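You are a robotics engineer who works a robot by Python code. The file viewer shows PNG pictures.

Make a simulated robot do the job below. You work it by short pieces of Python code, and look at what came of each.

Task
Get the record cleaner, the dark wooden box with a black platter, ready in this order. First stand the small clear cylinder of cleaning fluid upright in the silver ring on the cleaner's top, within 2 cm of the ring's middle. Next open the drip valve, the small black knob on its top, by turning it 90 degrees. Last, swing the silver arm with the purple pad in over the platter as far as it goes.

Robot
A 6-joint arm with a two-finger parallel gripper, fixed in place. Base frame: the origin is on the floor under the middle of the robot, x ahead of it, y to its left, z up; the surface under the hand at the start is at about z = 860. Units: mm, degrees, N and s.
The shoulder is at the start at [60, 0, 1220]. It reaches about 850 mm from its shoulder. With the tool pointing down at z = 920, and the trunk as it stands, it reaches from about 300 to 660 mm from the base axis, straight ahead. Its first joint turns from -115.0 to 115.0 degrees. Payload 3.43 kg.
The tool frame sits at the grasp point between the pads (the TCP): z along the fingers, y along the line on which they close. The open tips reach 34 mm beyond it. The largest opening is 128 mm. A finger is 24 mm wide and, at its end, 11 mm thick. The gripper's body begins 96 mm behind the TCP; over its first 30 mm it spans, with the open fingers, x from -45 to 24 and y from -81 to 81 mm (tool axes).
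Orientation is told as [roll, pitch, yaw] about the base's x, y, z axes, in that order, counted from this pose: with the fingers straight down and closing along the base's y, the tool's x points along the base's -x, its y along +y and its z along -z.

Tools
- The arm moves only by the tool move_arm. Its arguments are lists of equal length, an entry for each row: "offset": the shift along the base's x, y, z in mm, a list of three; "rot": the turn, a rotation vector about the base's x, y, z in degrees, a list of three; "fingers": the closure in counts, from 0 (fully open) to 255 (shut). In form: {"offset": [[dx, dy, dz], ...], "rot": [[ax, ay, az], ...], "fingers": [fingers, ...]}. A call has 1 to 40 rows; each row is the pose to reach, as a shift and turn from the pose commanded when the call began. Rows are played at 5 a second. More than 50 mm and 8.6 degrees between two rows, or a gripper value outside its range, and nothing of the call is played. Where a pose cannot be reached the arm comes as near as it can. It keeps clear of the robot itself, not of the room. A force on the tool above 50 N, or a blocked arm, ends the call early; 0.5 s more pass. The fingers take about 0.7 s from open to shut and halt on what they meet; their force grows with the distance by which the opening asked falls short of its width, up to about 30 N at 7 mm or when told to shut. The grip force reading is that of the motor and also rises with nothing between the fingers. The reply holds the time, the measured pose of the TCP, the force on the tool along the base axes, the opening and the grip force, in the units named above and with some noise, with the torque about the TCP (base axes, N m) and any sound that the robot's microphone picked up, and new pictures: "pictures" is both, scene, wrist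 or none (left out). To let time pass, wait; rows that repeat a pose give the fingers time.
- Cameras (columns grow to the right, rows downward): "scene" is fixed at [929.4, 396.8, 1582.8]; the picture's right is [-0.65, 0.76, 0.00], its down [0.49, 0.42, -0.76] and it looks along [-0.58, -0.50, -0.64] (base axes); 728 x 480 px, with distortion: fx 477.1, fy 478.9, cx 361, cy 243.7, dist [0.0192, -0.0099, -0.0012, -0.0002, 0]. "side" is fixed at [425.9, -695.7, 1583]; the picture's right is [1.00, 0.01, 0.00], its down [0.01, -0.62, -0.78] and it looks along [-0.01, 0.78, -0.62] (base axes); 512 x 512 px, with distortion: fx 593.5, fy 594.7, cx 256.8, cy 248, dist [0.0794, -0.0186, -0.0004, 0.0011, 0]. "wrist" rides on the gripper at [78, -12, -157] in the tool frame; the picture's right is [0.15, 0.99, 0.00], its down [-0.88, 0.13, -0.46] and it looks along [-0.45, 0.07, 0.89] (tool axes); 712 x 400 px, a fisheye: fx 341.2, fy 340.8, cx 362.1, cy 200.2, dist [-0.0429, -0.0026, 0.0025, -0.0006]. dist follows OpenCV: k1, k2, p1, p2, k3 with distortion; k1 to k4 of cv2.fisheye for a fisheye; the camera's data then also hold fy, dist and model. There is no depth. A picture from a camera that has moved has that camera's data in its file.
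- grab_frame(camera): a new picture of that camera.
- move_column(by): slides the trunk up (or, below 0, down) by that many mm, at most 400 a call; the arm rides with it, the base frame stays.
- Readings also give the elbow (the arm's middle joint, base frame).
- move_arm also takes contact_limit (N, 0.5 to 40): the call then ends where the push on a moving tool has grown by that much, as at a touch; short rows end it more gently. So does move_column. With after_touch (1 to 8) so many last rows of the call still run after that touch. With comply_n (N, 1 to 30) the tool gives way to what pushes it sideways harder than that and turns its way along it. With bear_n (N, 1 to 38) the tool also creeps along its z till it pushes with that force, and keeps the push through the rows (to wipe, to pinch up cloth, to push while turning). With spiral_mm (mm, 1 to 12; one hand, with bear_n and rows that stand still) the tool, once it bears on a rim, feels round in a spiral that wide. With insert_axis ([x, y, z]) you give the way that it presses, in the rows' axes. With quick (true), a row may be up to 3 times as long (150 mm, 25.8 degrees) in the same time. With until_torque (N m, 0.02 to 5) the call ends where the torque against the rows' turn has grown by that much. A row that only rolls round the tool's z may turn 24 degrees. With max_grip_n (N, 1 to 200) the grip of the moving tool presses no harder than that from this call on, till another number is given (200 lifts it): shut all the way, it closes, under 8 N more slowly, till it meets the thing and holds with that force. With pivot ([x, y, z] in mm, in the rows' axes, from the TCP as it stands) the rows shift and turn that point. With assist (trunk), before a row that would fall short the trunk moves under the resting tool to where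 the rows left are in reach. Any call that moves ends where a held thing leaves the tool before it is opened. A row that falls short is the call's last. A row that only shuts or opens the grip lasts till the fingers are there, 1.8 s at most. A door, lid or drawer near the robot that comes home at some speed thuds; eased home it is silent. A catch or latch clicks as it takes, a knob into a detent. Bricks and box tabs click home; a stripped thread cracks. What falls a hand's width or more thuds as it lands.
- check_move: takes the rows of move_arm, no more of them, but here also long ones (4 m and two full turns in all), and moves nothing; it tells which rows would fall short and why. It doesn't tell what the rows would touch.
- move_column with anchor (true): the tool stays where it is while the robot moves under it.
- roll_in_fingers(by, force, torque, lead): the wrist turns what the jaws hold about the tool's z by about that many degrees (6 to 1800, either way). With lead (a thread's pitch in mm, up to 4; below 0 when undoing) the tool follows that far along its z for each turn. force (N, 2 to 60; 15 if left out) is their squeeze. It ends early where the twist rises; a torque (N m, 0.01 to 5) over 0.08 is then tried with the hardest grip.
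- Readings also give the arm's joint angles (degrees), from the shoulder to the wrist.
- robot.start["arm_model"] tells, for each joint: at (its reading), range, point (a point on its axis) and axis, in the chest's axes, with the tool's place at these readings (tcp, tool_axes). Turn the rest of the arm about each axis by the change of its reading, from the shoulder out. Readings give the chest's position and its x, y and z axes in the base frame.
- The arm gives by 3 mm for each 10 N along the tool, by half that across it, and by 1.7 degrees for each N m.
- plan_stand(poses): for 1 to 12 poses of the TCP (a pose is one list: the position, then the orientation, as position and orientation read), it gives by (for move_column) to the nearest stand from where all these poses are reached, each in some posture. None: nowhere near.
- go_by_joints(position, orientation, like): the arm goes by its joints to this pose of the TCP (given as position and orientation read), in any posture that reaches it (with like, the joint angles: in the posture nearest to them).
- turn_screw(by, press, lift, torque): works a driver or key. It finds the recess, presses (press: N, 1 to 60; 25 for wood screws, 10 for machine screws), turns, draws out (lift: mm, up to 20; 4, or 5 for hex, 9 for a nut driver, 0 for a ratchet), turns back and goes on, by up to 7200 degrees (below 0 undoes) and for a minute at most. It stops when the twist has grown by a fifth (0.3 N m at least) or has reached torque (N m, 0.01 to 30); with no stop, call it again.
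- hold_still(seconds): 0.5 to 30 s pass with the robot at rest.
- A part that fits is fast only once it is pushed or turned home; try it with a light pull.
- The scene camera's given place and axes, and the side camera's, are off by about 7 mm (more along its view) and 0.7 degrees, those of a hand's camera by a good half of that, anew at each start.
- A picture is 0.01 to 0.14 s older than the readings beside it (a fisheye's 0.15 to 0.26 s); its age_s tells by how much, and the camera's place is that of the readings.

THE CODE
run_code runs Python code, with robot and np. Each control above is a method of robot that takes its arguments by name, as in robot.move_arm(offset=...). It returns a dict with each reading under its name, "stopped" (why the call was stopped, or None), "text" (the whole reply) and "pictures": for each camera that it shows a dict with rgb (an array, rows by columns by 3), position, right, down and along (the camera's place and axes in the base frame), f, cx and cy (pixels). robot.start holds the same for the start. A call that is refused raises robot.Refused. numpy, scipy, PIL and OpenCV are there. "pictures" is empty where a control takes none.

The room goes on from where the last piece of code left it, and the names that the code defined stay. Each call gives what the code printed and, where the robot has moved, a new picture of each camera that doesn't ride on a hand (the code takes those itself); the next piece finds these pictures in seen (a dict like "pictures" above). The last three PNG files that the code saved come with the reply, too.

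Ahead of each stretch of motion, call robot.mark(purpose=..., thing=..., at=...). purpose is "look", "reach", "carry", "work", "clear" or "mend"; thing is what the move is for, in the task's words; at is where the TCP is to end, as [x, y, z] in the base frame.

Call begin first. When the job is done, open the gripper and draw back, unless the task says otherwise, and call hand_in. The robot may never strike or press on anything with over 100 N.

Request:
begin()

```text
The code runs in /workdir/runs/start0.
time: 0.0
position: [363.6, -253.3, 1223.7]
orientation: [0.0, -0.1, 0.1]
force: [0.3, 0.0, -0.3]
ft_torque: [-0.06, 0.02, 0.01]
grip_width: 128.1
grasp_force: 0.1
joint angles: [39.8, 11.1, 0.0, 91.1, 0.0, 77.8, -39.8]
elbow: [131.6, -57.0, 1505.1]
trunk travel left (down, up): [-900.0, 90.0]
chest position: [-0.4, 1.4, 1220.7]
chest axes: [[1.0, 0.0, 0.0], [0.0, 1.0, 0.0], [0.0, 0.0, 1.0]]
at 0 s; pictures: scene, side
```

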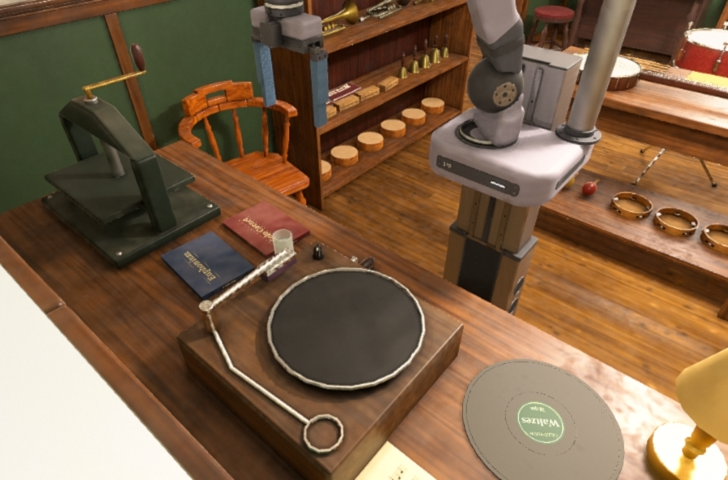

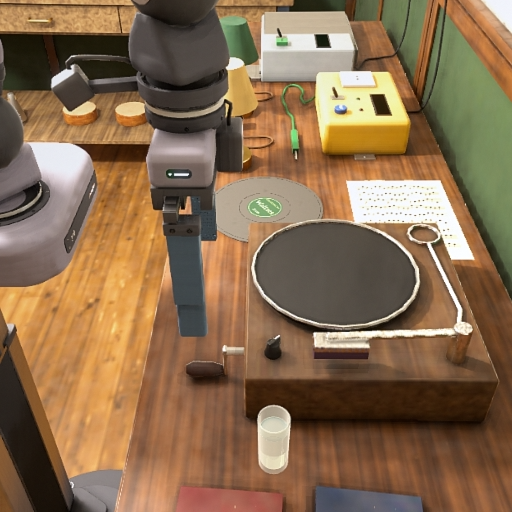

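```python
import cv2, json
from PIL import Image
print(robot.start.keys())
for k,v in robot.start.items():
    if k not in('pictures',): print(k, v)
P=robot.start['pictures']
for k,v in P.items():
    print(k,{a:b for a,b in v.items() if a!='rgb'})
w=robot.grab_frame(camera='wrist')
print(w.keys())
W0=w['pictures']['wrist']
print({a:b for a,b in W0.items() if a!='rgb'})
def save(img,name,box=None,s=1):
    im=Image.fromarray(img)
    if box: im=im.crop(box)
    im=im.resize((int(im.width*s),int(im.height*s)),Image.LANCZOS)
    im.save(name)
save(W0['rgb'],'w0.png',s=2)
save(P['scene']['rgb'],'sc0.png',(160,200,480,480),4)
save(P['side']['rgb'],'si0.png',(170,200,512,512),4)
```

```text
dict_keys(['stopped', 'text', 'time', 'position', 'orientation', 'force', 'ft_torque', 'grip_width', 'grasp_force', 'joint angles', 'elbow', 'trunk travel left (down, up)', 'chest position', 'chest axes', 'pictures', 'arm_model'])
stopped None
text time: 0.0
position: [363.6, -253.3, 1223.7]
orientation: [0.0, -0.1, 0.1]
force: [0.3, 0.0, -0.3]
ft_torque: [-0.06, 0.02, 0.01]
grip_width: 128.1
grasp_force: 0.1
joint angles: [39.8, 11.1, 0.0, 91.1, 0.0, 77.8, -39.8]
elbow: [131.6, -57.0, 1505.1]
trunk travel left (down, up): [-900.0, 90.0]
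chest position: [-0.4, 1.4, 1220.7]
chest axes: [[1.0, 0.0, 0.0], [0.0, 1.0, 0.0], [0.0, 0.0, 1.0]]
time 0.0
position [363.6, -253.3, 1223.7]
orientation [0.0, -0.1, 0.1]
force [0.3, 0.0, -0.3]
ft_torque [-0.06, 0.02, 0.01]
grip_width 128.1
grasp_force 0.1
joint angles [39.8, 11.1, 0.0, 91.1, 0.0, 77.8, -39.8]
elbow [131.6, -57.0, 1505.1]
trunk travel left (down, up) [-900.0, 90.0]
chest position [-0.4, 1.4, 1220.7]
chest axes [[1.0, 0.0, 0.0], [0.0, 1.0, 0.0], [0.0, 0.0, 1.0]]
arm_model {'at': [39.85, 11.07, 0.0, 91.14, 0.0, 77.79, -39.84], 'range': [[-112.0, 112.0], [-18.0, 155.0], [0.0, 0.0], [2.0, 147.0], [-164.0, 164.0], [-115.0, 115.0], [-172.0, 172.0]], 'point': [[60.0, 0.0, -100.0], [60.0, 0.0, 0.0], [73.1, -11.0, 87.4], [130.2, -58.6, 284.8], [208.6, -124.0, 298.4], [363.2, -253.0, 254.8], [363.2, -253.0, 184.8]], 'axis': [[0.0, 0.0, -1.0], [0.6407, 0.7678, 0.0], [0.0, 0.0, 0.0], [0.6407, 0.7678, 0.0], [0.7504, -0.6262, -0.2116], [0.6407, 0.7678, 0.0], [-0.0001, 0.0, -1.0]], 'slides': [False, False, False, False, False, False, False], 'tcp': [363.2, -253.0, 3.8], 'tool_axes': [[-1.0, 0.0, 0.0001], [0.0, 1.0, 0.0], [-0.0001, 0.0, -1.0]]}
scene {'position': array([ 929.4,  396.8, 1582.8]), 'right': array([-0.6541,  0.7564,  0.    ]), 'down': array([ 0.4878,  0.4219, -0.7643]), 'along': array([-0.5781, -0.4999, -0.6449]), 'f': 477.1, 'cx': 361.0, 'cy': 243.7, 'fy': 478.9, 'dist': array([ 0.0192, -0.0099, -0.0012, -0.0002,  0.    ]), 'model': 'radial', 'age_s': 0.049}
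wrist {'position': array([ 285.9, -263.6, 1381.5]), 'right': array([-1.456e-01,  9.893e-01, -1.000e-04]), 'down': array([0.8806, 0.1296, 0.4559]), 'along': array([ 0.451 ,  0.0663, -0.8901]), 'f': 341.2, 'cx': 362.1, 'cy': 200.2, 'fy': 340.8, 'dist': array([-0.0429, -0.0026,  0.0025, -0.0006]), 'model': 'fisheye', 'age_s': 0.235}
side {'position': array([ 425.9, -695.7, 1583. ]), 'right': array([0.9999, 0.0122, 0.    ]), 'down': array([ 0.0076, -0.6233, -0.782 ]), 'along': array([-0.0096,  0.7819, -0.6233]), 'f': 593.5, 'cx': 256.8, 'cy': 248.0, 'fy': 594.7, 'dist': array([ 0.0794, -0.0186, -0.0004,  0.0011,  0.    ]), 'model': 'radial', 'age_s': 0.043}
dict_keys(['stopped', 'text', 'taken', 'pictures'])
{'position': array([ 285.9, -263.6, 1381.5]), 'right': array([-1.456e-01,  9.893e-01, -1.000e-04]), 'down': array([0.8806, 0.1296, 0.4559]), 'along': array([ 0.451 ,  0.0663, -0.8901]), 'f': 341.2, 'cx': 362.1, 'cy': 200.2, 'fy': 340.8, 'dist': array([-0.0429, -0.0026,  0.0025, -0.0006]), 'model': 'fisheye', 'age_s': 0.235}
at 0 s; pictures: w0.png, sc0.png, si0.png
```

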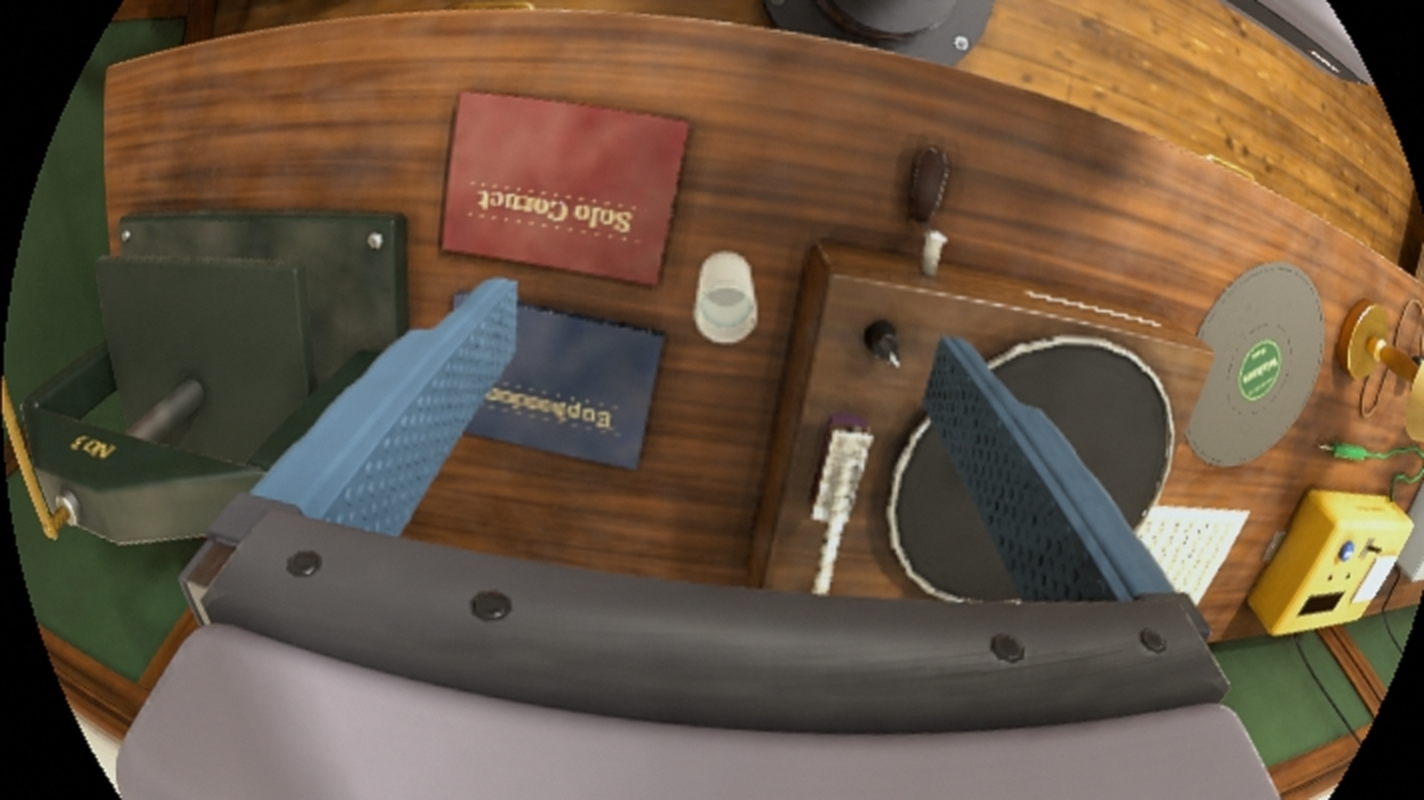

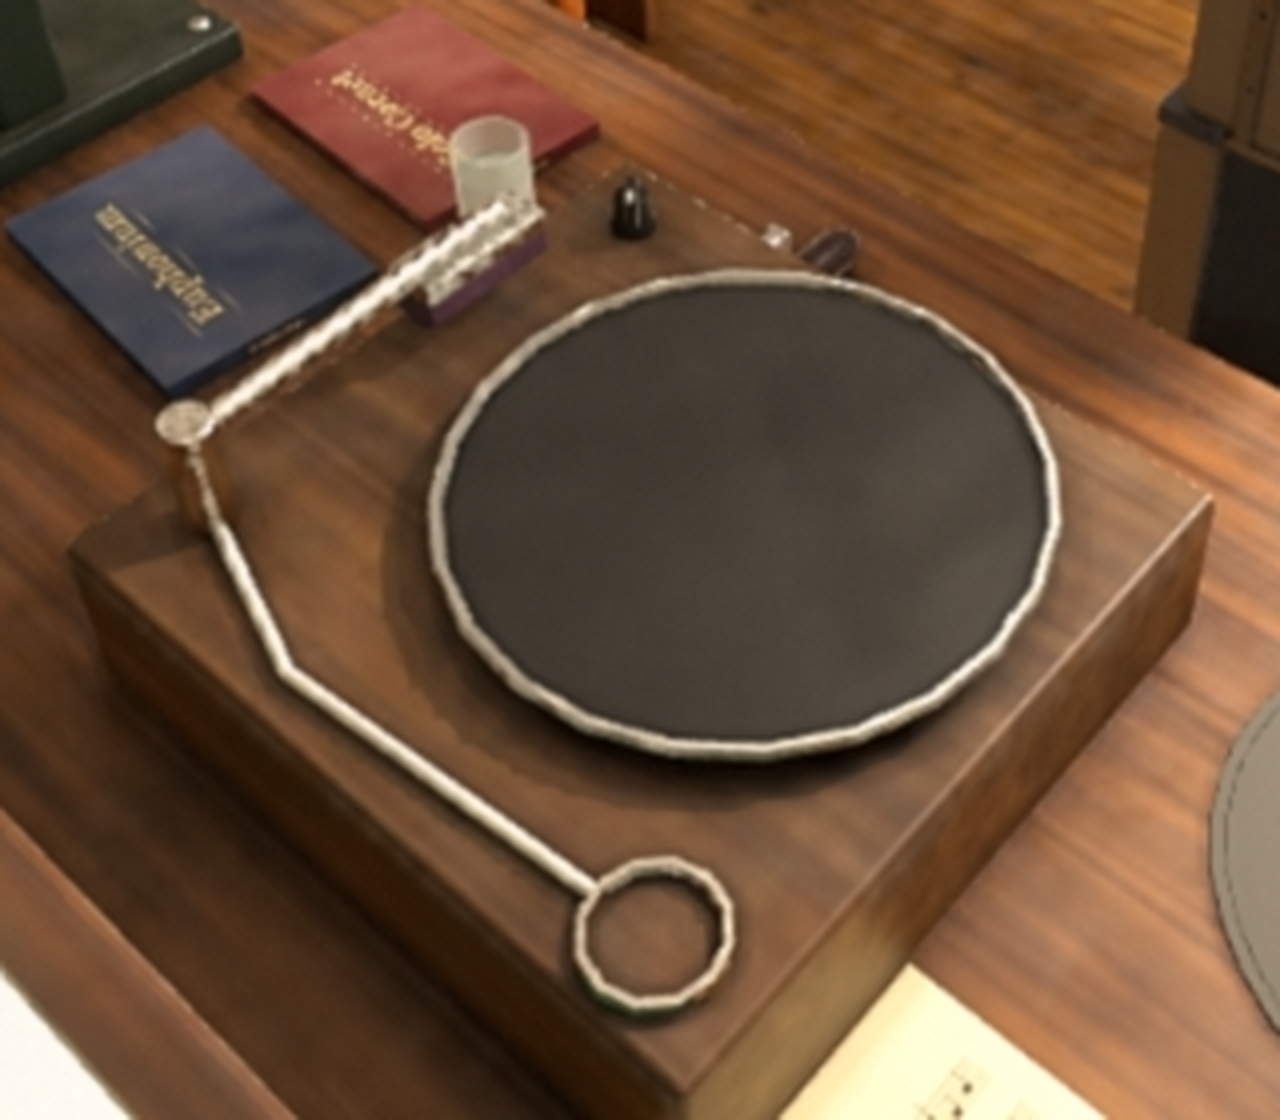

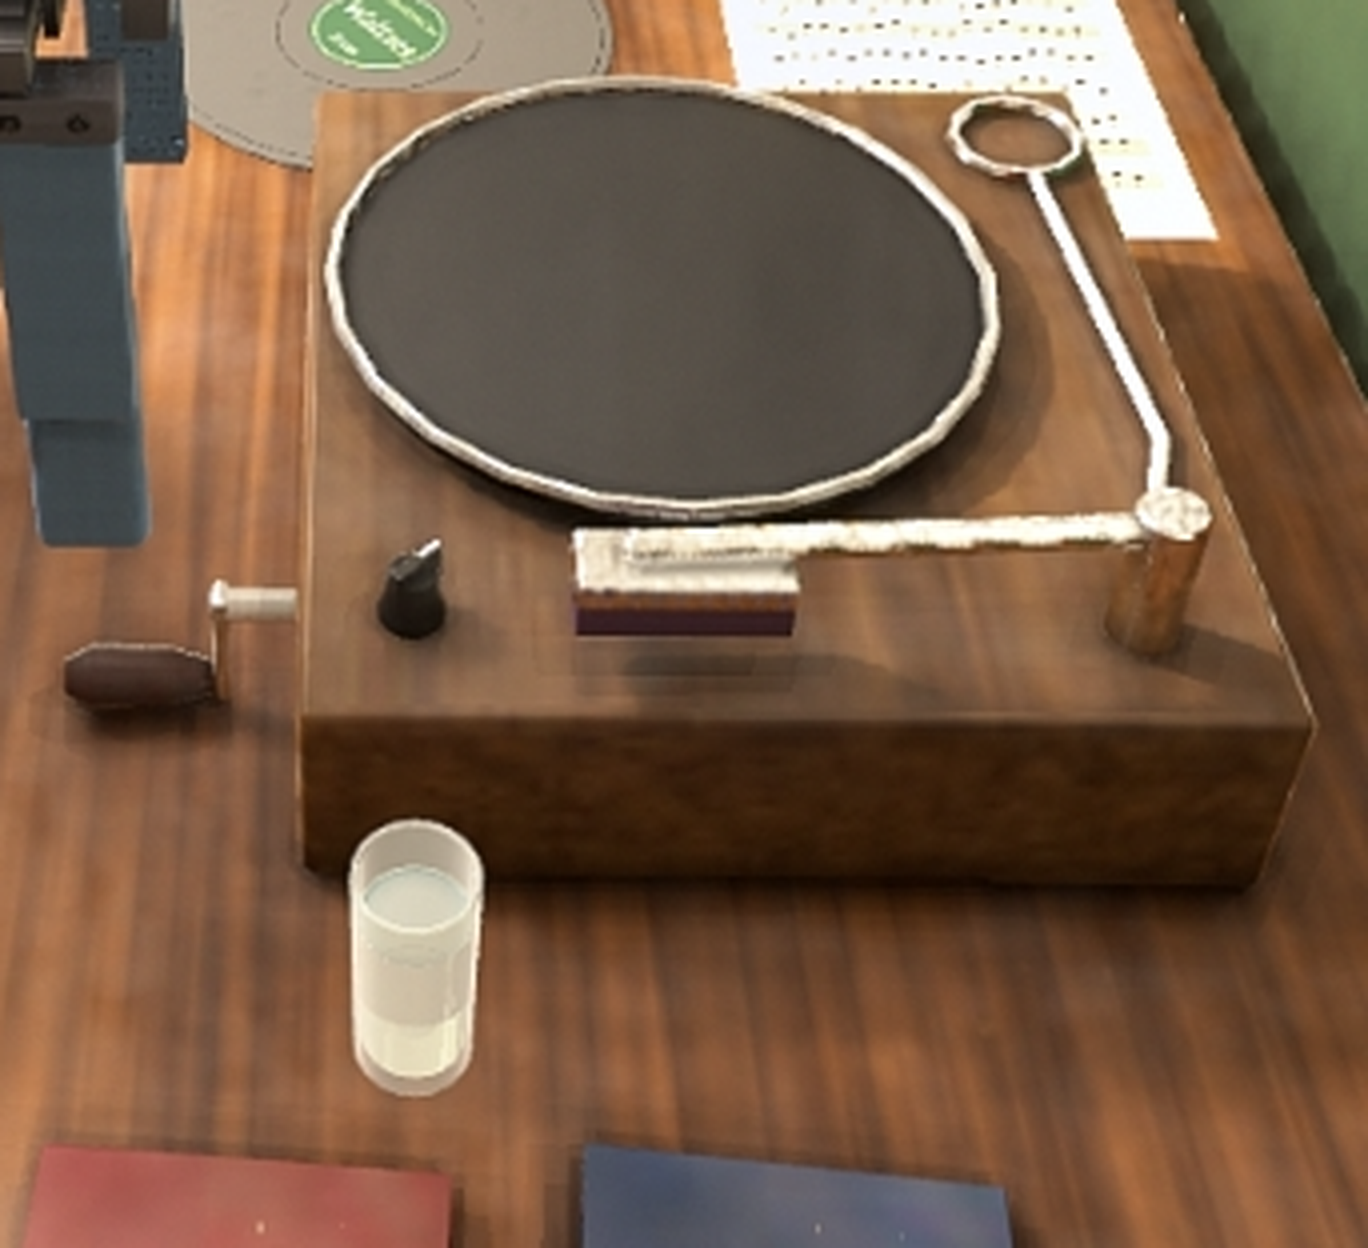

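```python
from scipy.spatial.transform import Rotation as Rot
from scipy.optimize import least_squares
def K(c): return np.array([[c['f'],0,c['cx']],[0,c['fy'],c['cy']],[0,0,1.]])
def Rm(c):
    M=np.array([c['right'],c['down'],c['along']],float)
    U,_,Vt=np.linalg.svd(M); return U@Vt
def ray(c,uv):
    p=np.array([[uv]],float)
    if c['model']=='fisheye': n=cv2.fisheye.undistortPoints(p,K(c),np.array(c['dist'],float))[0,0]
    else: n=cv2.undistortPoints(p,K(c),np.array(c['dist'],float))[0,0]
    d=Rm(c).T@np.array([n[0],n[1],1]); return np.array(c['position'],float),d/np.linalg.norm(d)
def proj(c,X):
    X=np.atleast_2d(np.array(X,float)); q=(X-c['position'])@Rm(c).T
    if c['model']=='fisheye': uv=cv2.fisheye.projectPoints(q[None],np.zeros(3),np.zeros(3),K(c),np.array(c['dist'],float))[0][0]
    else: uv=cv2.projectPoints(q,np.zeros(3),np.zeros(3),K(c),np.array(c['dist'],float))[0][:,0]
    return uv
def onz(c,uv,z):
    o,d=ray(c,uv); return o+d*(z-o[2])/d[2]
def tri(obs):
    A=np.zeros((3,3));b=np.zeros(3);rs=[]
    for c,uv in obs:
        o,d=ray(c,uv);M=np.eye(3)-np.outer(d,d);A+=M;b+=M@o;rs.append((o,M))
    X=np.linalg.solve(A,b); return X,[round(float(np.linalg.norm(M@(X-o))),1) for o,M in rs]
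def un(uv,o,s): return (o[0]+(uv[0]+.5)/s-.5,o[1]+(uv[1]+.5)/s-.5)
SC,SI=P['scene'],P['side']
sc=lambda u,v:(SC,un((u,v),(160,200),4)); si=lambda u,v:(SI,un((u,v),(170,200),4)); w0=lambda u,v:(W0,un((u,v),(0,0),2))
pts={
'cyl_top':[sc(490,139),si(417,874),w0(726,314)],
'ring':[sc(654,932),si(1015,135)],
'pivot':[sc(184,421),si(1174,511)],
'knobbase':[sc(633,222),si(411,609),w0(880,337)],
'box--':[sc(622,168),si(302,716),w0(831,276)],
'box+-':[sc(72,549),si(1314,724)],
'box++':[sc(684,1092),si(1068,94)],
'box-+':[sc(1211,497),si(319,93),w0(1213,352)],
'platter':[sc(744,495),si(660,282)],
'red':[sc(598,128),si(45,1148),w0(689,122)],
'red2':[sc(428,222),si(450,1177),w0(657,283)],
'blue':[sc(376,270),si(586,1146),w0(664,333)],
'blue2':[sc(170,392),si(1003,1189),w0(635,467)],
'padtip+':[sc(543,213),si(573,531),w0(872,435)],
'crank':[sc(775,234),si(219,597),w0(935,238)],
}
for k,o in pts.items():
    X,r=tri(o);print(k,X.round(1),r, (tri(o[:2])[0].round(1)))
print(onz(*si(413,1052),860),onz(*w0(724,276),860))
```

```text
cyl_top [ 442.6 -241.   946.2] [2.9, 1.1, 1.9] [ 443.4 -241.8  947. ]
ring [706.5 135.9 954.8] [1.2, 1.2] [706.5 135.9 954.8]
pivot [ 692.9 -138.8 1007.3] [1.6, 1.6] [ 692.9 -138.8 1007.3]
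knobbase [ 441.8 -134.2  949.3] [3.7, 1.0, 2.9] [ 442.7 -135.7  949.8]
box-- [ 406.4 -175.7  940.7] [5.6, 3.1, 2.9] [ 407.3 -177.3  941.2]
box+- [ 741.5 -173.1  943.7] [0.5, 0.5] [ 741.5 -173.1  943.7]
box++ [738.4 178.2 946.8] [0.5, 0.5] [738.4 178.2 946.8]
box-+ [401.2 176.8 945.2] [3.9, 0.6, 4.0] [403.1 175.4 945.3]
platter [543.4  30.3 959.1] [1.5, 1.5] [543.4  30.3 959.1]
red [ 324.4 -285.9  860.6] [5.4, 3.0, 3.3] [ 326.6 -285.9  861.9]
red2 [ 453.5 -294.3  864.2] [2.7, 1.2, 1.9] [ 454.5 -294.6  865.2]
blue [ 497.2 -284.2  864.1] [4.4, 1.9, 3.4] [ 499.  -284.5  866.1]
blue2 [ 627.3 -294.8  864.3] [1.4, 1.6, 1.1] [ 627.7 -294.   864.8]
padtip+ [ 496.6 -135.2  990.9] [4.1, 1.5, 3.0] [ 497.2 -137.2  991.2]
crank [ 371.8 -100.2  915.2] [5.0, 1.8, 3.3] [ 373.3 -101.5  915.8]
[ 441.78052222 -247.7209219   860.        ] [ 439.85051316 -241.55080087  860.        ]
at 0 s; pictures: none, as the robot has not moved
```

```python
def avg(cam,n=6):
    fr=[robot.grab_frame(camera=cam)['pictures'][cam] for _ in range(n)]
    c=dict(fr[-1]); c['rgb']=np.mean([f['rgb'].astype(float) for f in fr],0).round().astype(np.uint8); return c
SCa,SIa,W0a=avg('scene'),avg('side'),avg('wrist')
def crop(c,u,v,h,s):
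    u=int(round(u));v=int(round(v))
    return np.array(Image.fromarray(c['rgb']).crop((u-h,v-h,u+h,v+h)).resize((2*h*s,2*h*s),Image.BICUBIC))
Image.fromarray(np.hstack([crop(SCa,323,433,30,10),crop(SIa,424,234,30,10)])).save('ring.png')
Image.fromarray(np.hstack([crop(SCa,318,252,22,11),crop(SIa,273,347,22,11),crop(W0a,441,170,22,11)])).save('knob.png')
R0=np.diag([-1.,1,-1])
def Rof(rpy): return Rot.from_euler('xyz',rpy,degrees=True)
for pit in (-20,-25,-30,-35):
    print(pit,robot.plan_stand(poses=[[442,-243,925,0,pit,-10],[706,136,1012,0,pit,12],[706,136,1060,0,pit,12],[442,-134,990,0,0,0]])['text'])
```

```text
-20 by: None
-25 by: 0.0
-30 by: 0.0
-35 by: 0.0
at 0 s; pictures: scene, side, ring.png, knob.png
```

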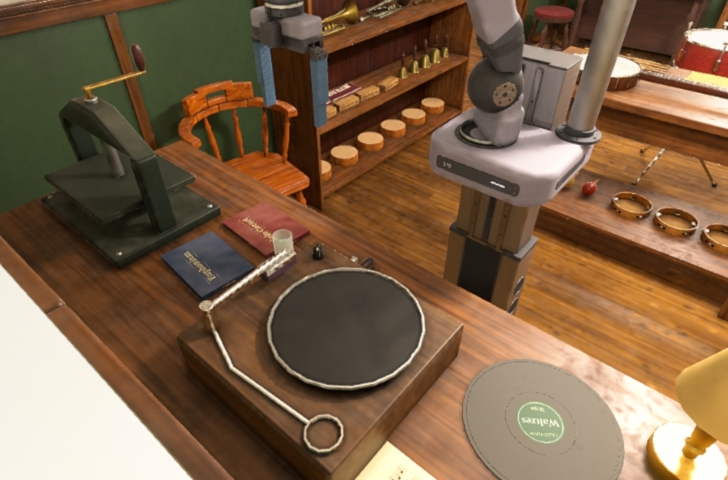

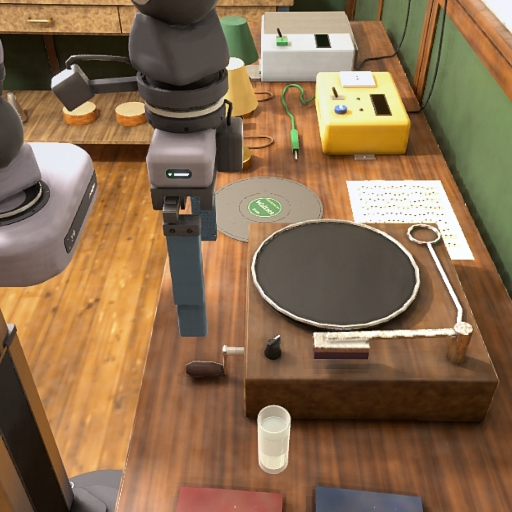

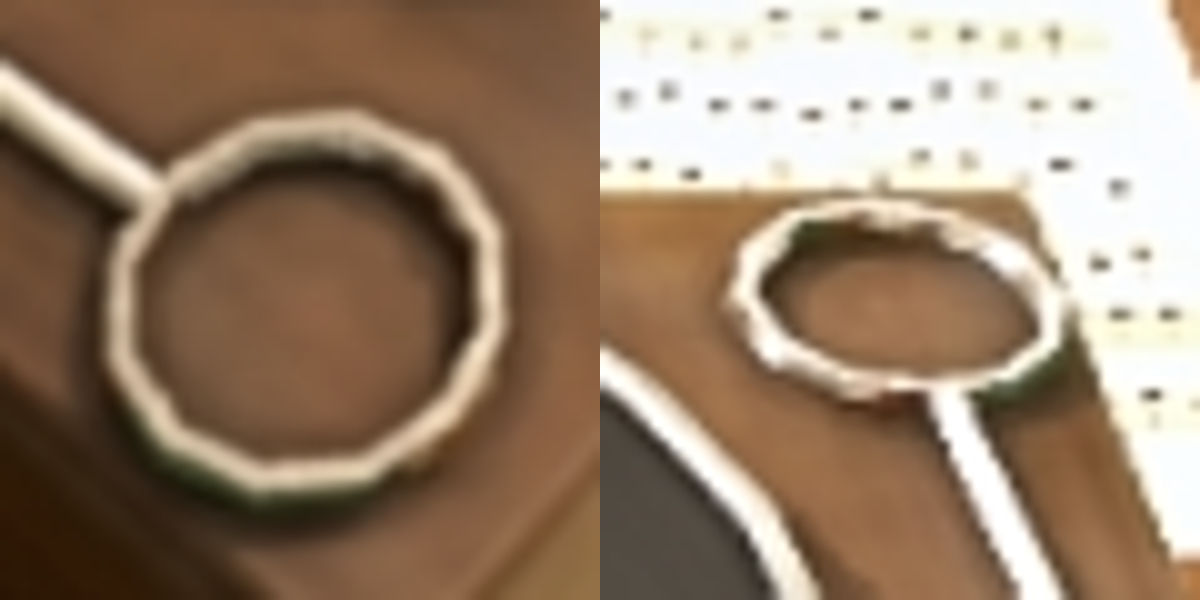

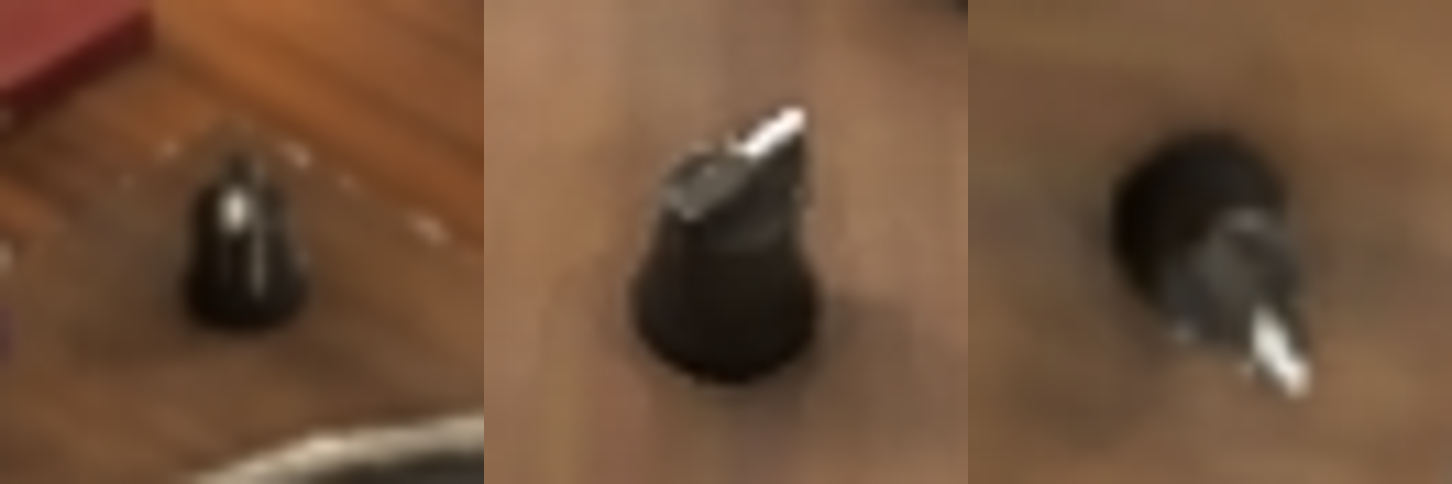

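```python
from scipy.interpolate import PchipInterpolator, CubicSpline
class S: pass
S.p=np.array(robot.start['position'],float); S.R=Rof([0,0,0]); S.f=0; S.last=robot.start
def cnt(w): return int(round(255*(1-w/128.)))
def path(wps,step=32,rstep=6.0,nmin=3):
    # wps: list of (pos, Rotation, fingers); a smooth path through them, eased at both ends
    ps=np.array([S.p]+[np.array(w[0],float) for w in wps])
    rv=np.array([np.zeros(3)]+[(w[1]*S.R.inv()).as_rotvec(degrees=True) for w in wps])
    fs=np.array([S.f]+[w[2] for w in wps],float)
    seg=np.maximum(np.maximum(np.linalg.norm(np.diff(ps,axis=0),axis=1)/step,np.linalg.norm(np.diff(rv,axis=0),axis=1)/rstep),1e-3)
    t=np.r_[0,np.cumsum(seg)]; T=t[-1]
    n=max(nmin,int(np.ceil(T*1.35)))
    u=np.linspace(0,1,401); a=0.26
    vel=np.minimum(1,np.minimum(np.sin(np.pi/2*np.minimum(u/a,1))**1.5,np.sin(np.pi/2*np.minimum((1-u)/a,1))**1.5))
    s=np.cumsum(vel); s=(s-s[0])/(s[-1]-s[0])
    tt=np.interp(np.arange(1,n+1)/n,u,s)*T
    I=PchipInterpolator(t,np.c_[ps-S.p,rv,fs])(tt)
    return dict(offset=I[:,:3].round(2).tolist(),rot=I[:,3:6].round(3).tolist(),fingers=[int(round(x)) for x in I[:,6]])
def show(r):
    print({k:r.get(k) for k in ('stopped','time','position','orientation','force','ft_torque','grip_width','grasp_force','joint angles','chest position')})
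    ex=[l for l in r['text'].split('\n') if l.split(':')[0] not in ('time','position','orientation','force','ft_torque','grip_width','grasp_force','joint angles','elbow','chest position','chest axes','trunk travel left (down, up)')]
    if ex: print(ex)
def play(rows,**kw):
    r=robot.move_arm(**rows,**kw); S.last=r
    if r['stopped']:
        S.p=np.array(r['position'],float); S.R=Rof(r['orientation'])
    else:
        S.p=S.p+np.array(rows['offset'][-1]); S.R=Rot.from_rotvec(rows['rot'][-1],degrees=True)*S.R
    S.f=rows['fingers'][-1]; show(r); return r
def tz(R): return R.apply([0,0,-1.])
Rg=Rof([0,-30,-10]); G=np.array([442,-243,920.])
pre=G-tz(Rg)*100
rows=path([(pre,Rg,cnt(72))],step=38)
print(len(rows['offset']),robot.check_move(**rows)['text'])
robot.mark(purpose='reach',thing='small clear cylinder of cleaning fluid',at=pre.tolist())
r=play(rows)
W1=avg('wrist',4); print({a:b for a,b in W1.items() if a!='rgb'})
save(W1['rgb'],'w1.png',s=2)
```

```text
8 every row is in reach
{'stopped': None, 'time': 2.5, 'position': [391.4, -231.7, 1006.7], 'orientation': [0.2, -30.0, -10.0], 'force': [0.0, 0.2, 0.5], 'ft_torque': [0.01, 0.02, 0.0], 'grip_width': 72.0, 'grasp_force': 0.1, 'joint angles': [45.4, 20.8, 0.0, 134.5, 91.7, 16.9, -123.4], 'chest position': [-0.4, 1.2, 1220.7]}
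["joints allow a turn about the tool's z of: [290.0, -50.0]"]
{'position': array([ 246. , -218.8, 1102.9]), 'right': array([ 0.0456,  0.9964, -0.0723]), 'down': array([0.5481, 0.0355, 0.8356]), 'along': array([ 0.8352, -0.0777, -0.5445]), 'f': 341.2, 'cx': 362.1, 'cy': 200.2, 'fy': 340.8, 'dist': array([-0.0429, -0.0026,  0.0025, -0.0006]), 'model': 'fisheye', 'age_s': 0.253}
at 3 s; pictures: scene, side, w1.png
```

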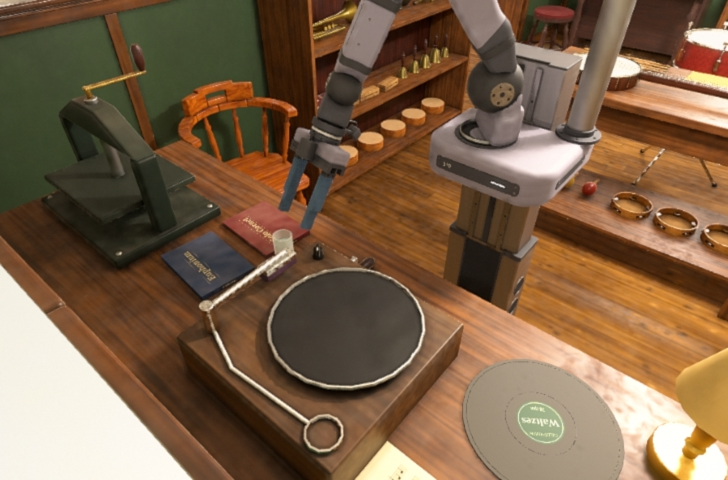

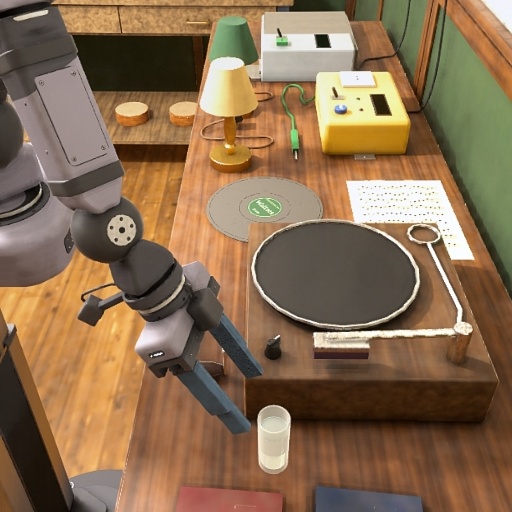

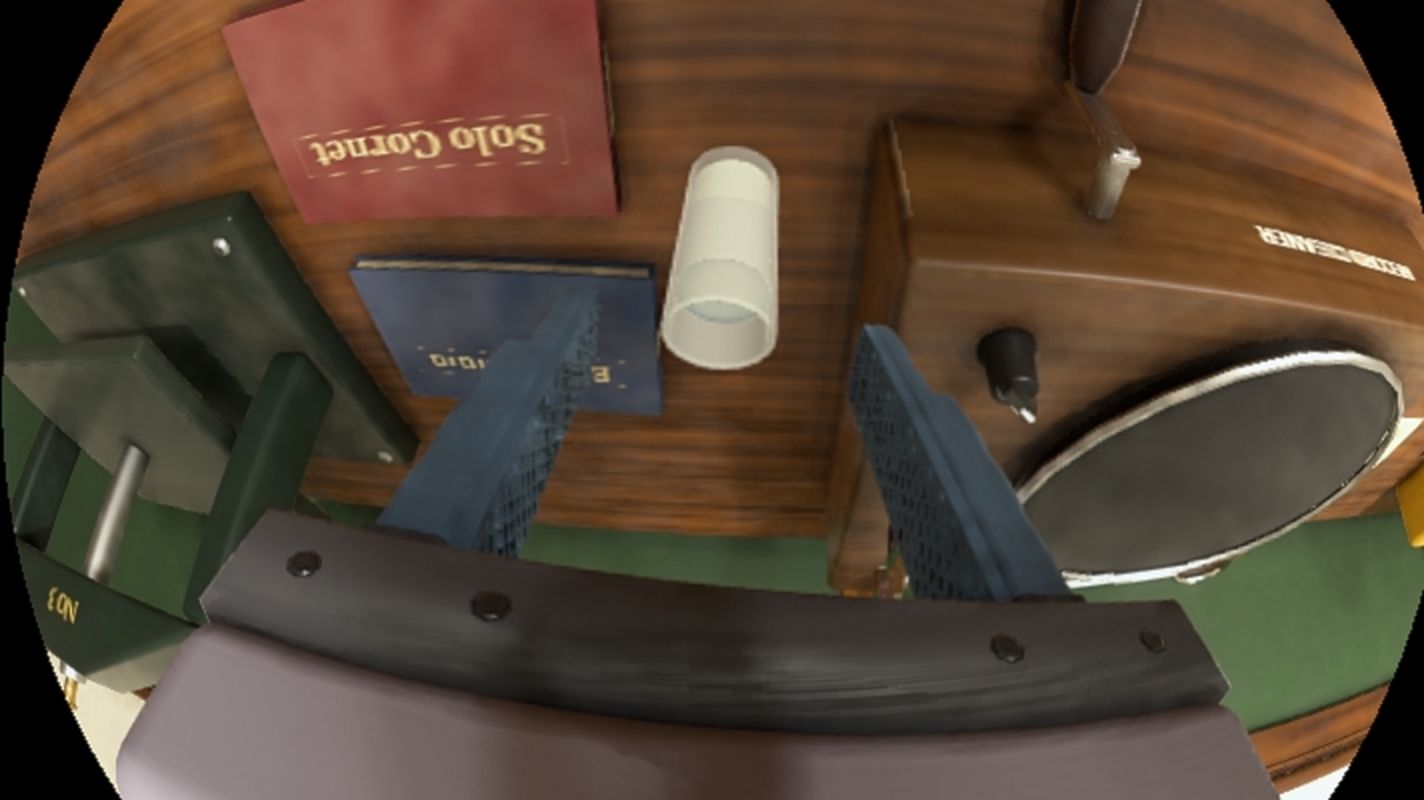

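```python
print(S.p)
SC1,SI1=avg('scene',4),avg('side',4)
save(W1['rgb'],'a.png',(270,50,590,230),4.5)
save(W0a['rgb'],'b.png',(210,40,530,220),4.5)
Image.fromarray(np.hstack([crop(SC1,300,225,45,8),crop(SI1,255,410,72,5)])).save('c.png')
```

```text
[ 392.76 -234.32 1006.6 ]
at 3 s; pictures: a.png, b.png, c.png
```

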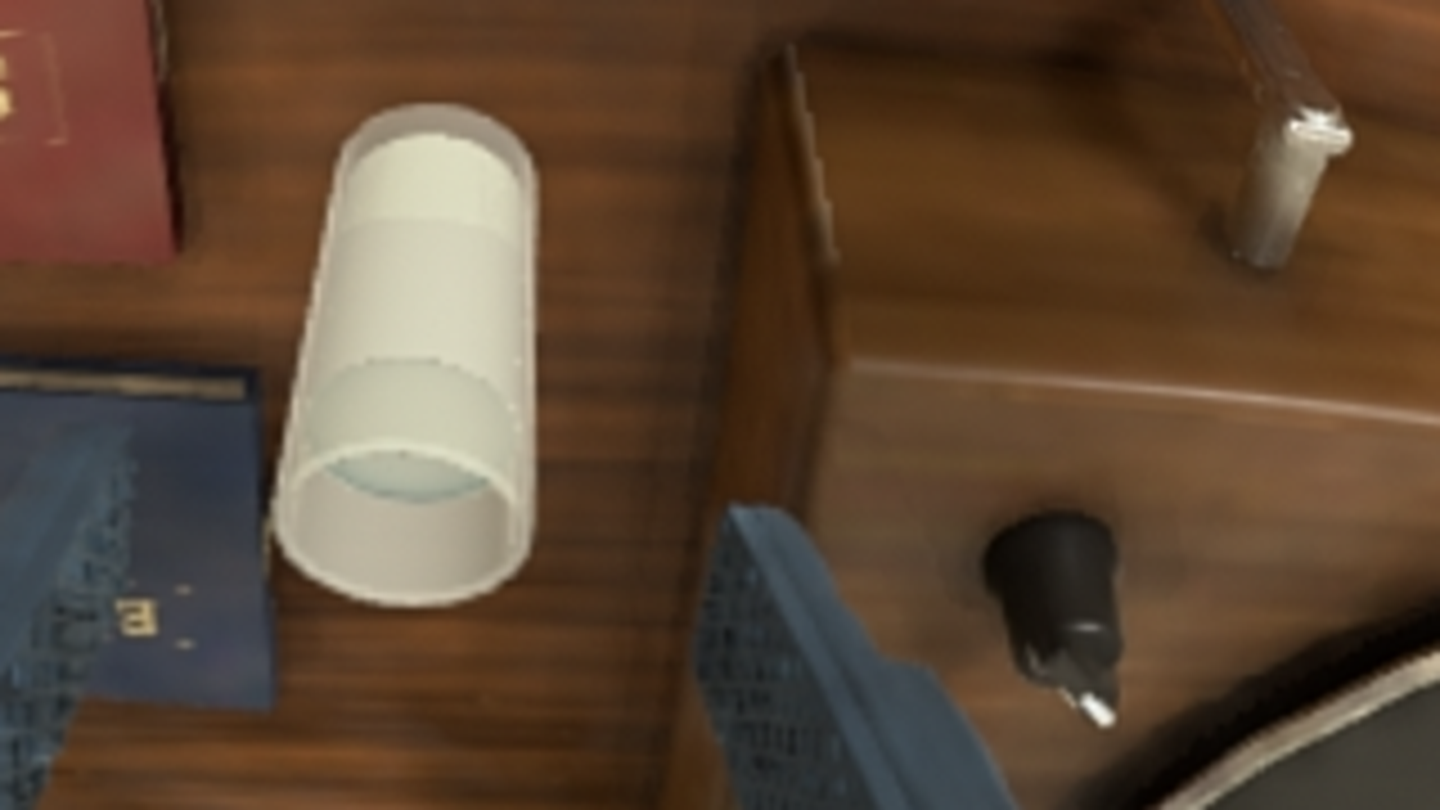

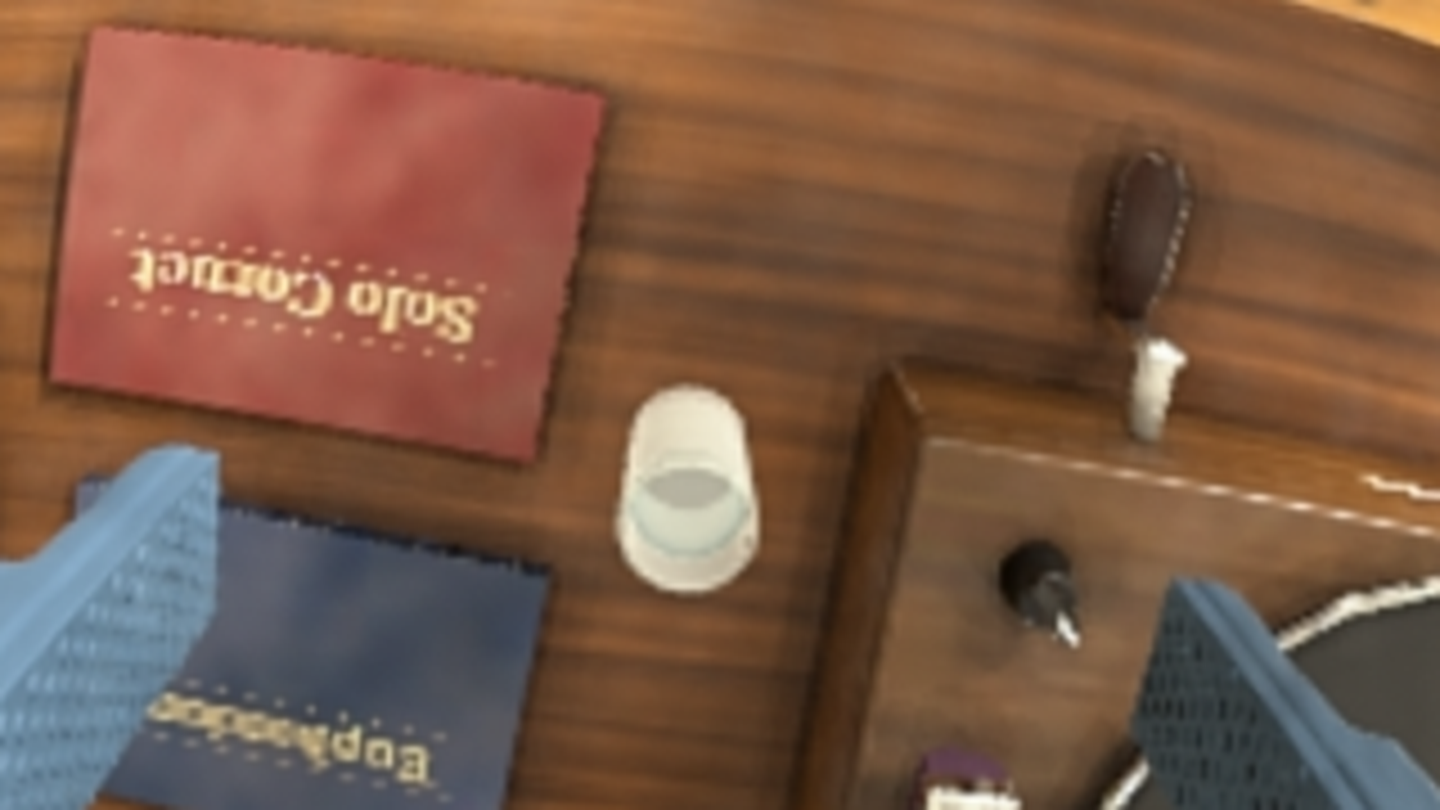

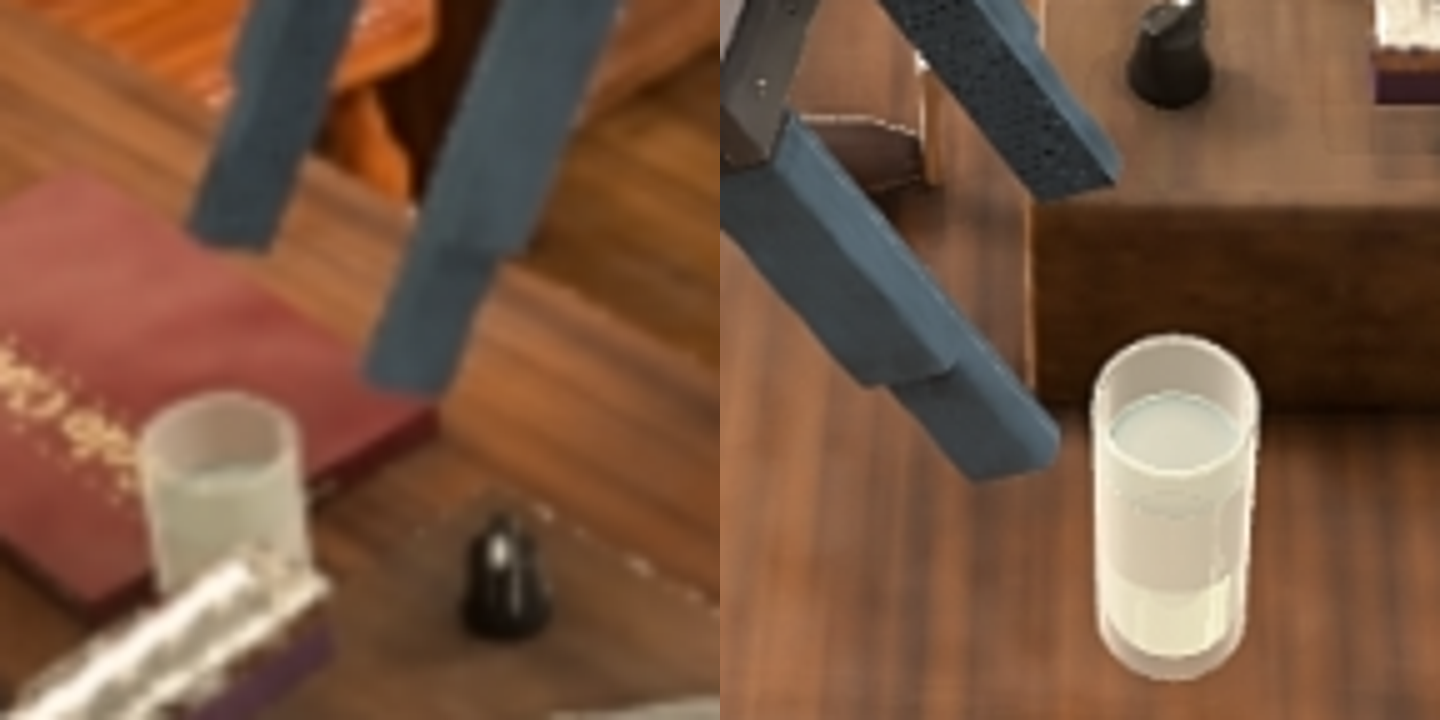

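```python
def Tm(r): return np.array(r['position'],float), Rof(r['orientation']).as_matrix()@R0
p0,M0=Tm(robot.start); p1,M1=Tm(r)
print('cam in tool',M0.T@(W0['position']-p0),M1.T@(W1['position']-p1))
a1=lambda u,v:(W1,un((u,v),(270,50),4.5)); b0=lambda u,v:(W0,un((u,v),(210,40),4.5)); w1=lambda u,v:(W1,un((u,v),(0,0),2))
c1=lambda u,v:(SC,un((u,v),(255,180),8)); c2=lambda u,v:(SI,un((u-720,v),(183,338),5))
pts={
'cyl_top':[c1(220,436),c2(1176,405),b0(688,529),a1(403,522)],
'ring':[(SC,un((306,302),(293,403),10)),(SI,un((899-600,297),(394,204),10))],
'pivot':[sc(184,421),si(1174,511)],
'knobtip':[(SC,un((236,212),(296,230),11)),(SI,un((798-484,115),(251,325),11)),b0(1075,642),a1(1108,721)],
'box--':[si(302,716),b0(926,438),a1(843,360)],
'box+-':[sc(72,549),si(1314,724)],
'box++':[sc(684,1092),si(1068,94)],
'box-+':[sc(1211,497),si(319,93),w0(1213,352)],
'red':[sc(598,128),si(45,1148),b0(607,95)],
'red2':[sc(428,222),si(450,1177),b0(533,461),a1(175,262)],
'red3':[sc(251,96),b0(50,381),w1(305,222)],
'red4':[sc(418,3),b0(93,28),w1(223,26)],
'blue':[sc(376,270),si(586,1146),b0(549,575),a1(259,402)],
'blue2':[sc(170,392),si(1003,1189),w0(635,467),a1(273,709)],
'screw':[sc(198,22),w0(375,240),w1(221,246)],
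'crank':[sc(775,234),si(219,597),b0(1160,352),a1(1318,130)],
}
# known fingertip points
known=[(p1+M1@[12,36,34],a1(730,507)),(p1+M1@[-12,36,34],a1(697,665)),(p1+M1@[12,-36,34],a1(130,428)),
 (p0+M0@[12,-64,34],b0(218,452)),(p0+M0@[-12,-64,34],b0(216,608)),(p0+M0@[12,64,34],b0(1172,581)),(p0+M0@[-12,64,34],b0(1133,733)),
 (p1+M1@[12,36,34],c2(1038,202)),(p1+M1@[-12,36,34],c2(1116,184)),(p1+M1@[12,-47,34],c2(974,482)),(p1+M1@[-12,-47,34],c2(1050,466)),
 (p1+M1@[0,47,34],c1(412,390)),(p1+M1@[0,-36,34],c1(238,250)),
 (p0+M0@[12,-75,34],si(40,546)),(p0+M0@[-12,-75,34],si(149,546)),(p0+M0@[-12,64,34],si(184,163))]
for X,(c,uv) in known: print(c['model'],(proj(c,X)[0]-uv).round(1))
def camid(c): return 2 if c['model']=='fisheye' else (0 if c['f']<500 else 1)
def corr(c,x):
    d=x[6*camid(c):6*camid(c)+6]; M=Rm(c); c=dict(c)
    c['position']=c['position']+M.T@d[:3]; M2=Rot.from_rotvec(d[3:],degrees=True).as_matrix()@M
    c['right'],c['down'],c['along']=M2; return c
def BA(pts,known,kw=0.6):
    names=list(pts); X0=np.array([tri(pts[k])[0] for k in names])
    sig=np.r_[[4,4,7,.45,.45,.45]*2,[2.5,2.5,4,.25,.25,.25]]
    def res(x):
        out=[x[:18]/sig]; Xs=x[18:].reshape(-1,3)
        for k,X in zip(names,Xs):
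            for c,uv in pts[k]: out.append((proj(corr(c,x),X)[0]-uv)/0.5)
        for X,(c,uv) in known: out.append((proj(corr(c,x),X)[0]-uv)*kw)
        return np.concatenate(out)
    s=least_squares(res,np.r_[np.zeros(18),X0.ravel()],loss='soft_l1')
    x=s.x; print(x[:18].reshape(3,6).round(2),s.cost)
    out={}
    for k,X in zip(names,x[18:].reshape(-1,3)):
        out[k]=X; print(k,X.round(1),[float(np.linalg.norm(proj(corr(c,x),X)[0]-uv).round(1)) for c,uv in pts[k]])
    print([(proj(corr(c,x),X)[0]-uv).round(1).tolist() for X,(c,uv) in known])
    return x[:18],out
CX,PT=BA(pts,known)
```

```text
cam in tool [  77.44232735  -10.1643723  -157.93540284] [  77.8470347   -11.99971203 -156.07003588]
fisheye [-6.4  0.7]
fisheye [-7.4  0.6]
fisheye [7.6 1.3]
fisheye [0.5 0.1]
fisheye [-0.1  1.4]
fisheye [-5.7 -0.5]
fisheye [-6.4 -0.5]
radial [-1.5 -0.4]
radial [-1.3 -0.5]
radial [-2.7 -1. ]
radial [-0.8 -1.1]
radial [ 2.9 -1.5]
radial [ 2.7 -2.4]
radial [-0.5 -0.9]
radial [-0.9 -0.7]
radial [ 0.3 -0.2]
[[ 3.2   1.49 -2.39 -0.27 -0.08 -0.58]
 [-0.06 -2.11  2.98  0.24  0.06 -0.11]
 [-1.26  0.32  4.47 -0.1   0.12 -0.08]] 36.27895992883147
cyl_top [ 439.9 -242.7  947.4] [1.2, 0.5, 1.2, 0.7]
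ring [704.3 134.6 952.6] [0.3, 0.4]
pivot [ 688.7 -141.2 1008.5] [0.5, 0.3]
knobtip [ 448.3 -127.5  975.1] [1.2, 0.2, 0.9, 0.5]
box-- [ 402.9 -177.6  943.8] [0.2, 0.8, 0.3]
box+- [ 737.4 -176.   945.5] [0.1, 0.1]
box++ [735.8 176.9 944.1] [0.4, 0.7]
box-+ [400.6 176.5 942.6] [0.0, 0.1, 0.1]
red [ 322.5 -286.2  865.2] [0.7, 0.3, 0.3]
red2 [ 451.5 -296.   869.5] [0.7, 0.5, 0.6, 0.3]
red3 [ 440.6 -475.9  868.6] [2.0, 0.2, 0.3]
red4 [ 311.5 -465.6  869.1] [0.2, 0.4, 0.3]
blue [ 494.8 -284.8  868.4] [0.8, 0.2, 0.5, 0.6]
blue2 [ 623.1 -296.8  868.9] [0.4, 0.2, 0.6, 0.2]
screw [ 431.4 -529.6  889.3] [0.3, 0.1, 0.2]
crank [ 369.6 -101.2  916.5] [0.7, 0.1, 0.6, 0.3]
[[-2.3, -0.2], [-3.5, 0.6], [9.1, 0.2], [0.9, -1.1], [0.3, 1.1], [-1.0, -1.2], [-2.0, -0.6], [-0.6, -0.9], [-0.3, -1.0], [-1.7, -1.2], [0.2, -1.2], [0.6, 0.7], [0.4, 0.0], [-0.0, -0.4], [-0.4, -0.3], [0.8, -0.7]]
at 3 s; pictures: none, as the robot has not moved
```

```python
S.p=S.p+np.array([-0.9,1.9,0.5])
G=np.array([440.3,-242.6,920.])
robot.mark(purpose='reach',thing='small clear cylinder of cleaning fluid',at=G.tolist())
r=play(path([(G,Rg,cnt(72))],step=22),contact_limit=None) if False else play(path([(G,Rg,cnt(72))],step=22))
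W2=robot.grab_frame(camera='wrist')['pictures']['wrist']
if not r['stopped'] and np.linalg.norm(r['force'])<3:
    r=play(dict(offset=[[0,0,0]],rot=[[0,0,0]],fingers=[255]),max_grip_n=18)
rG=r
W3=avg('wrist',3)
save(W2['rgb'],'w2.png',s=1.5); save(W3['rgb'],'w3.png',s=2)
```

```text
{'stopped': None, 'time': 4.2, 'position': [441.7, -243.3, 920.3], 'orientation': [0.2, -30.0, -10.0], 'force': [-0.1, 0.2, 0.8], 'ft_torque': [0.01, 0.0, 0.0], 'grip_width': 72.0, 'grasp_force': 0.1, 'joint angles': [40.7, 41.6, 0.0, 122.4, 124.0, 18.0, -152.7], 'chest position': [-0.4, 1.3, 1220.7]}
["joints allow a turn about the tool's z of: [320.0, -20.0]"]
{'stopped': None, 'time': 5.8, 'position': [441.6, -243.7, 919.7], 'orientation': [0.1, -30.0, -9.9], 'force': [-0.4, 0.3, 0.2], 'ft_torque': [-0.01, 0.0, 0.03], 'grip_width': 41.1, 'grasp_force': 17.8, 'joint angles': [40.8, 41.5, 0.0, 122.5, 124.0, 18.1, -152.8], 'chest position': [-0.3, 1.5, 1220.7]}
['mean force: [-0.08, -0.04, 0.04]', "joints allow a turn about the tool's z of: [320.0, -20.0]"]
at 6 s; pictures: scene, side, w2.png, w3.png
```

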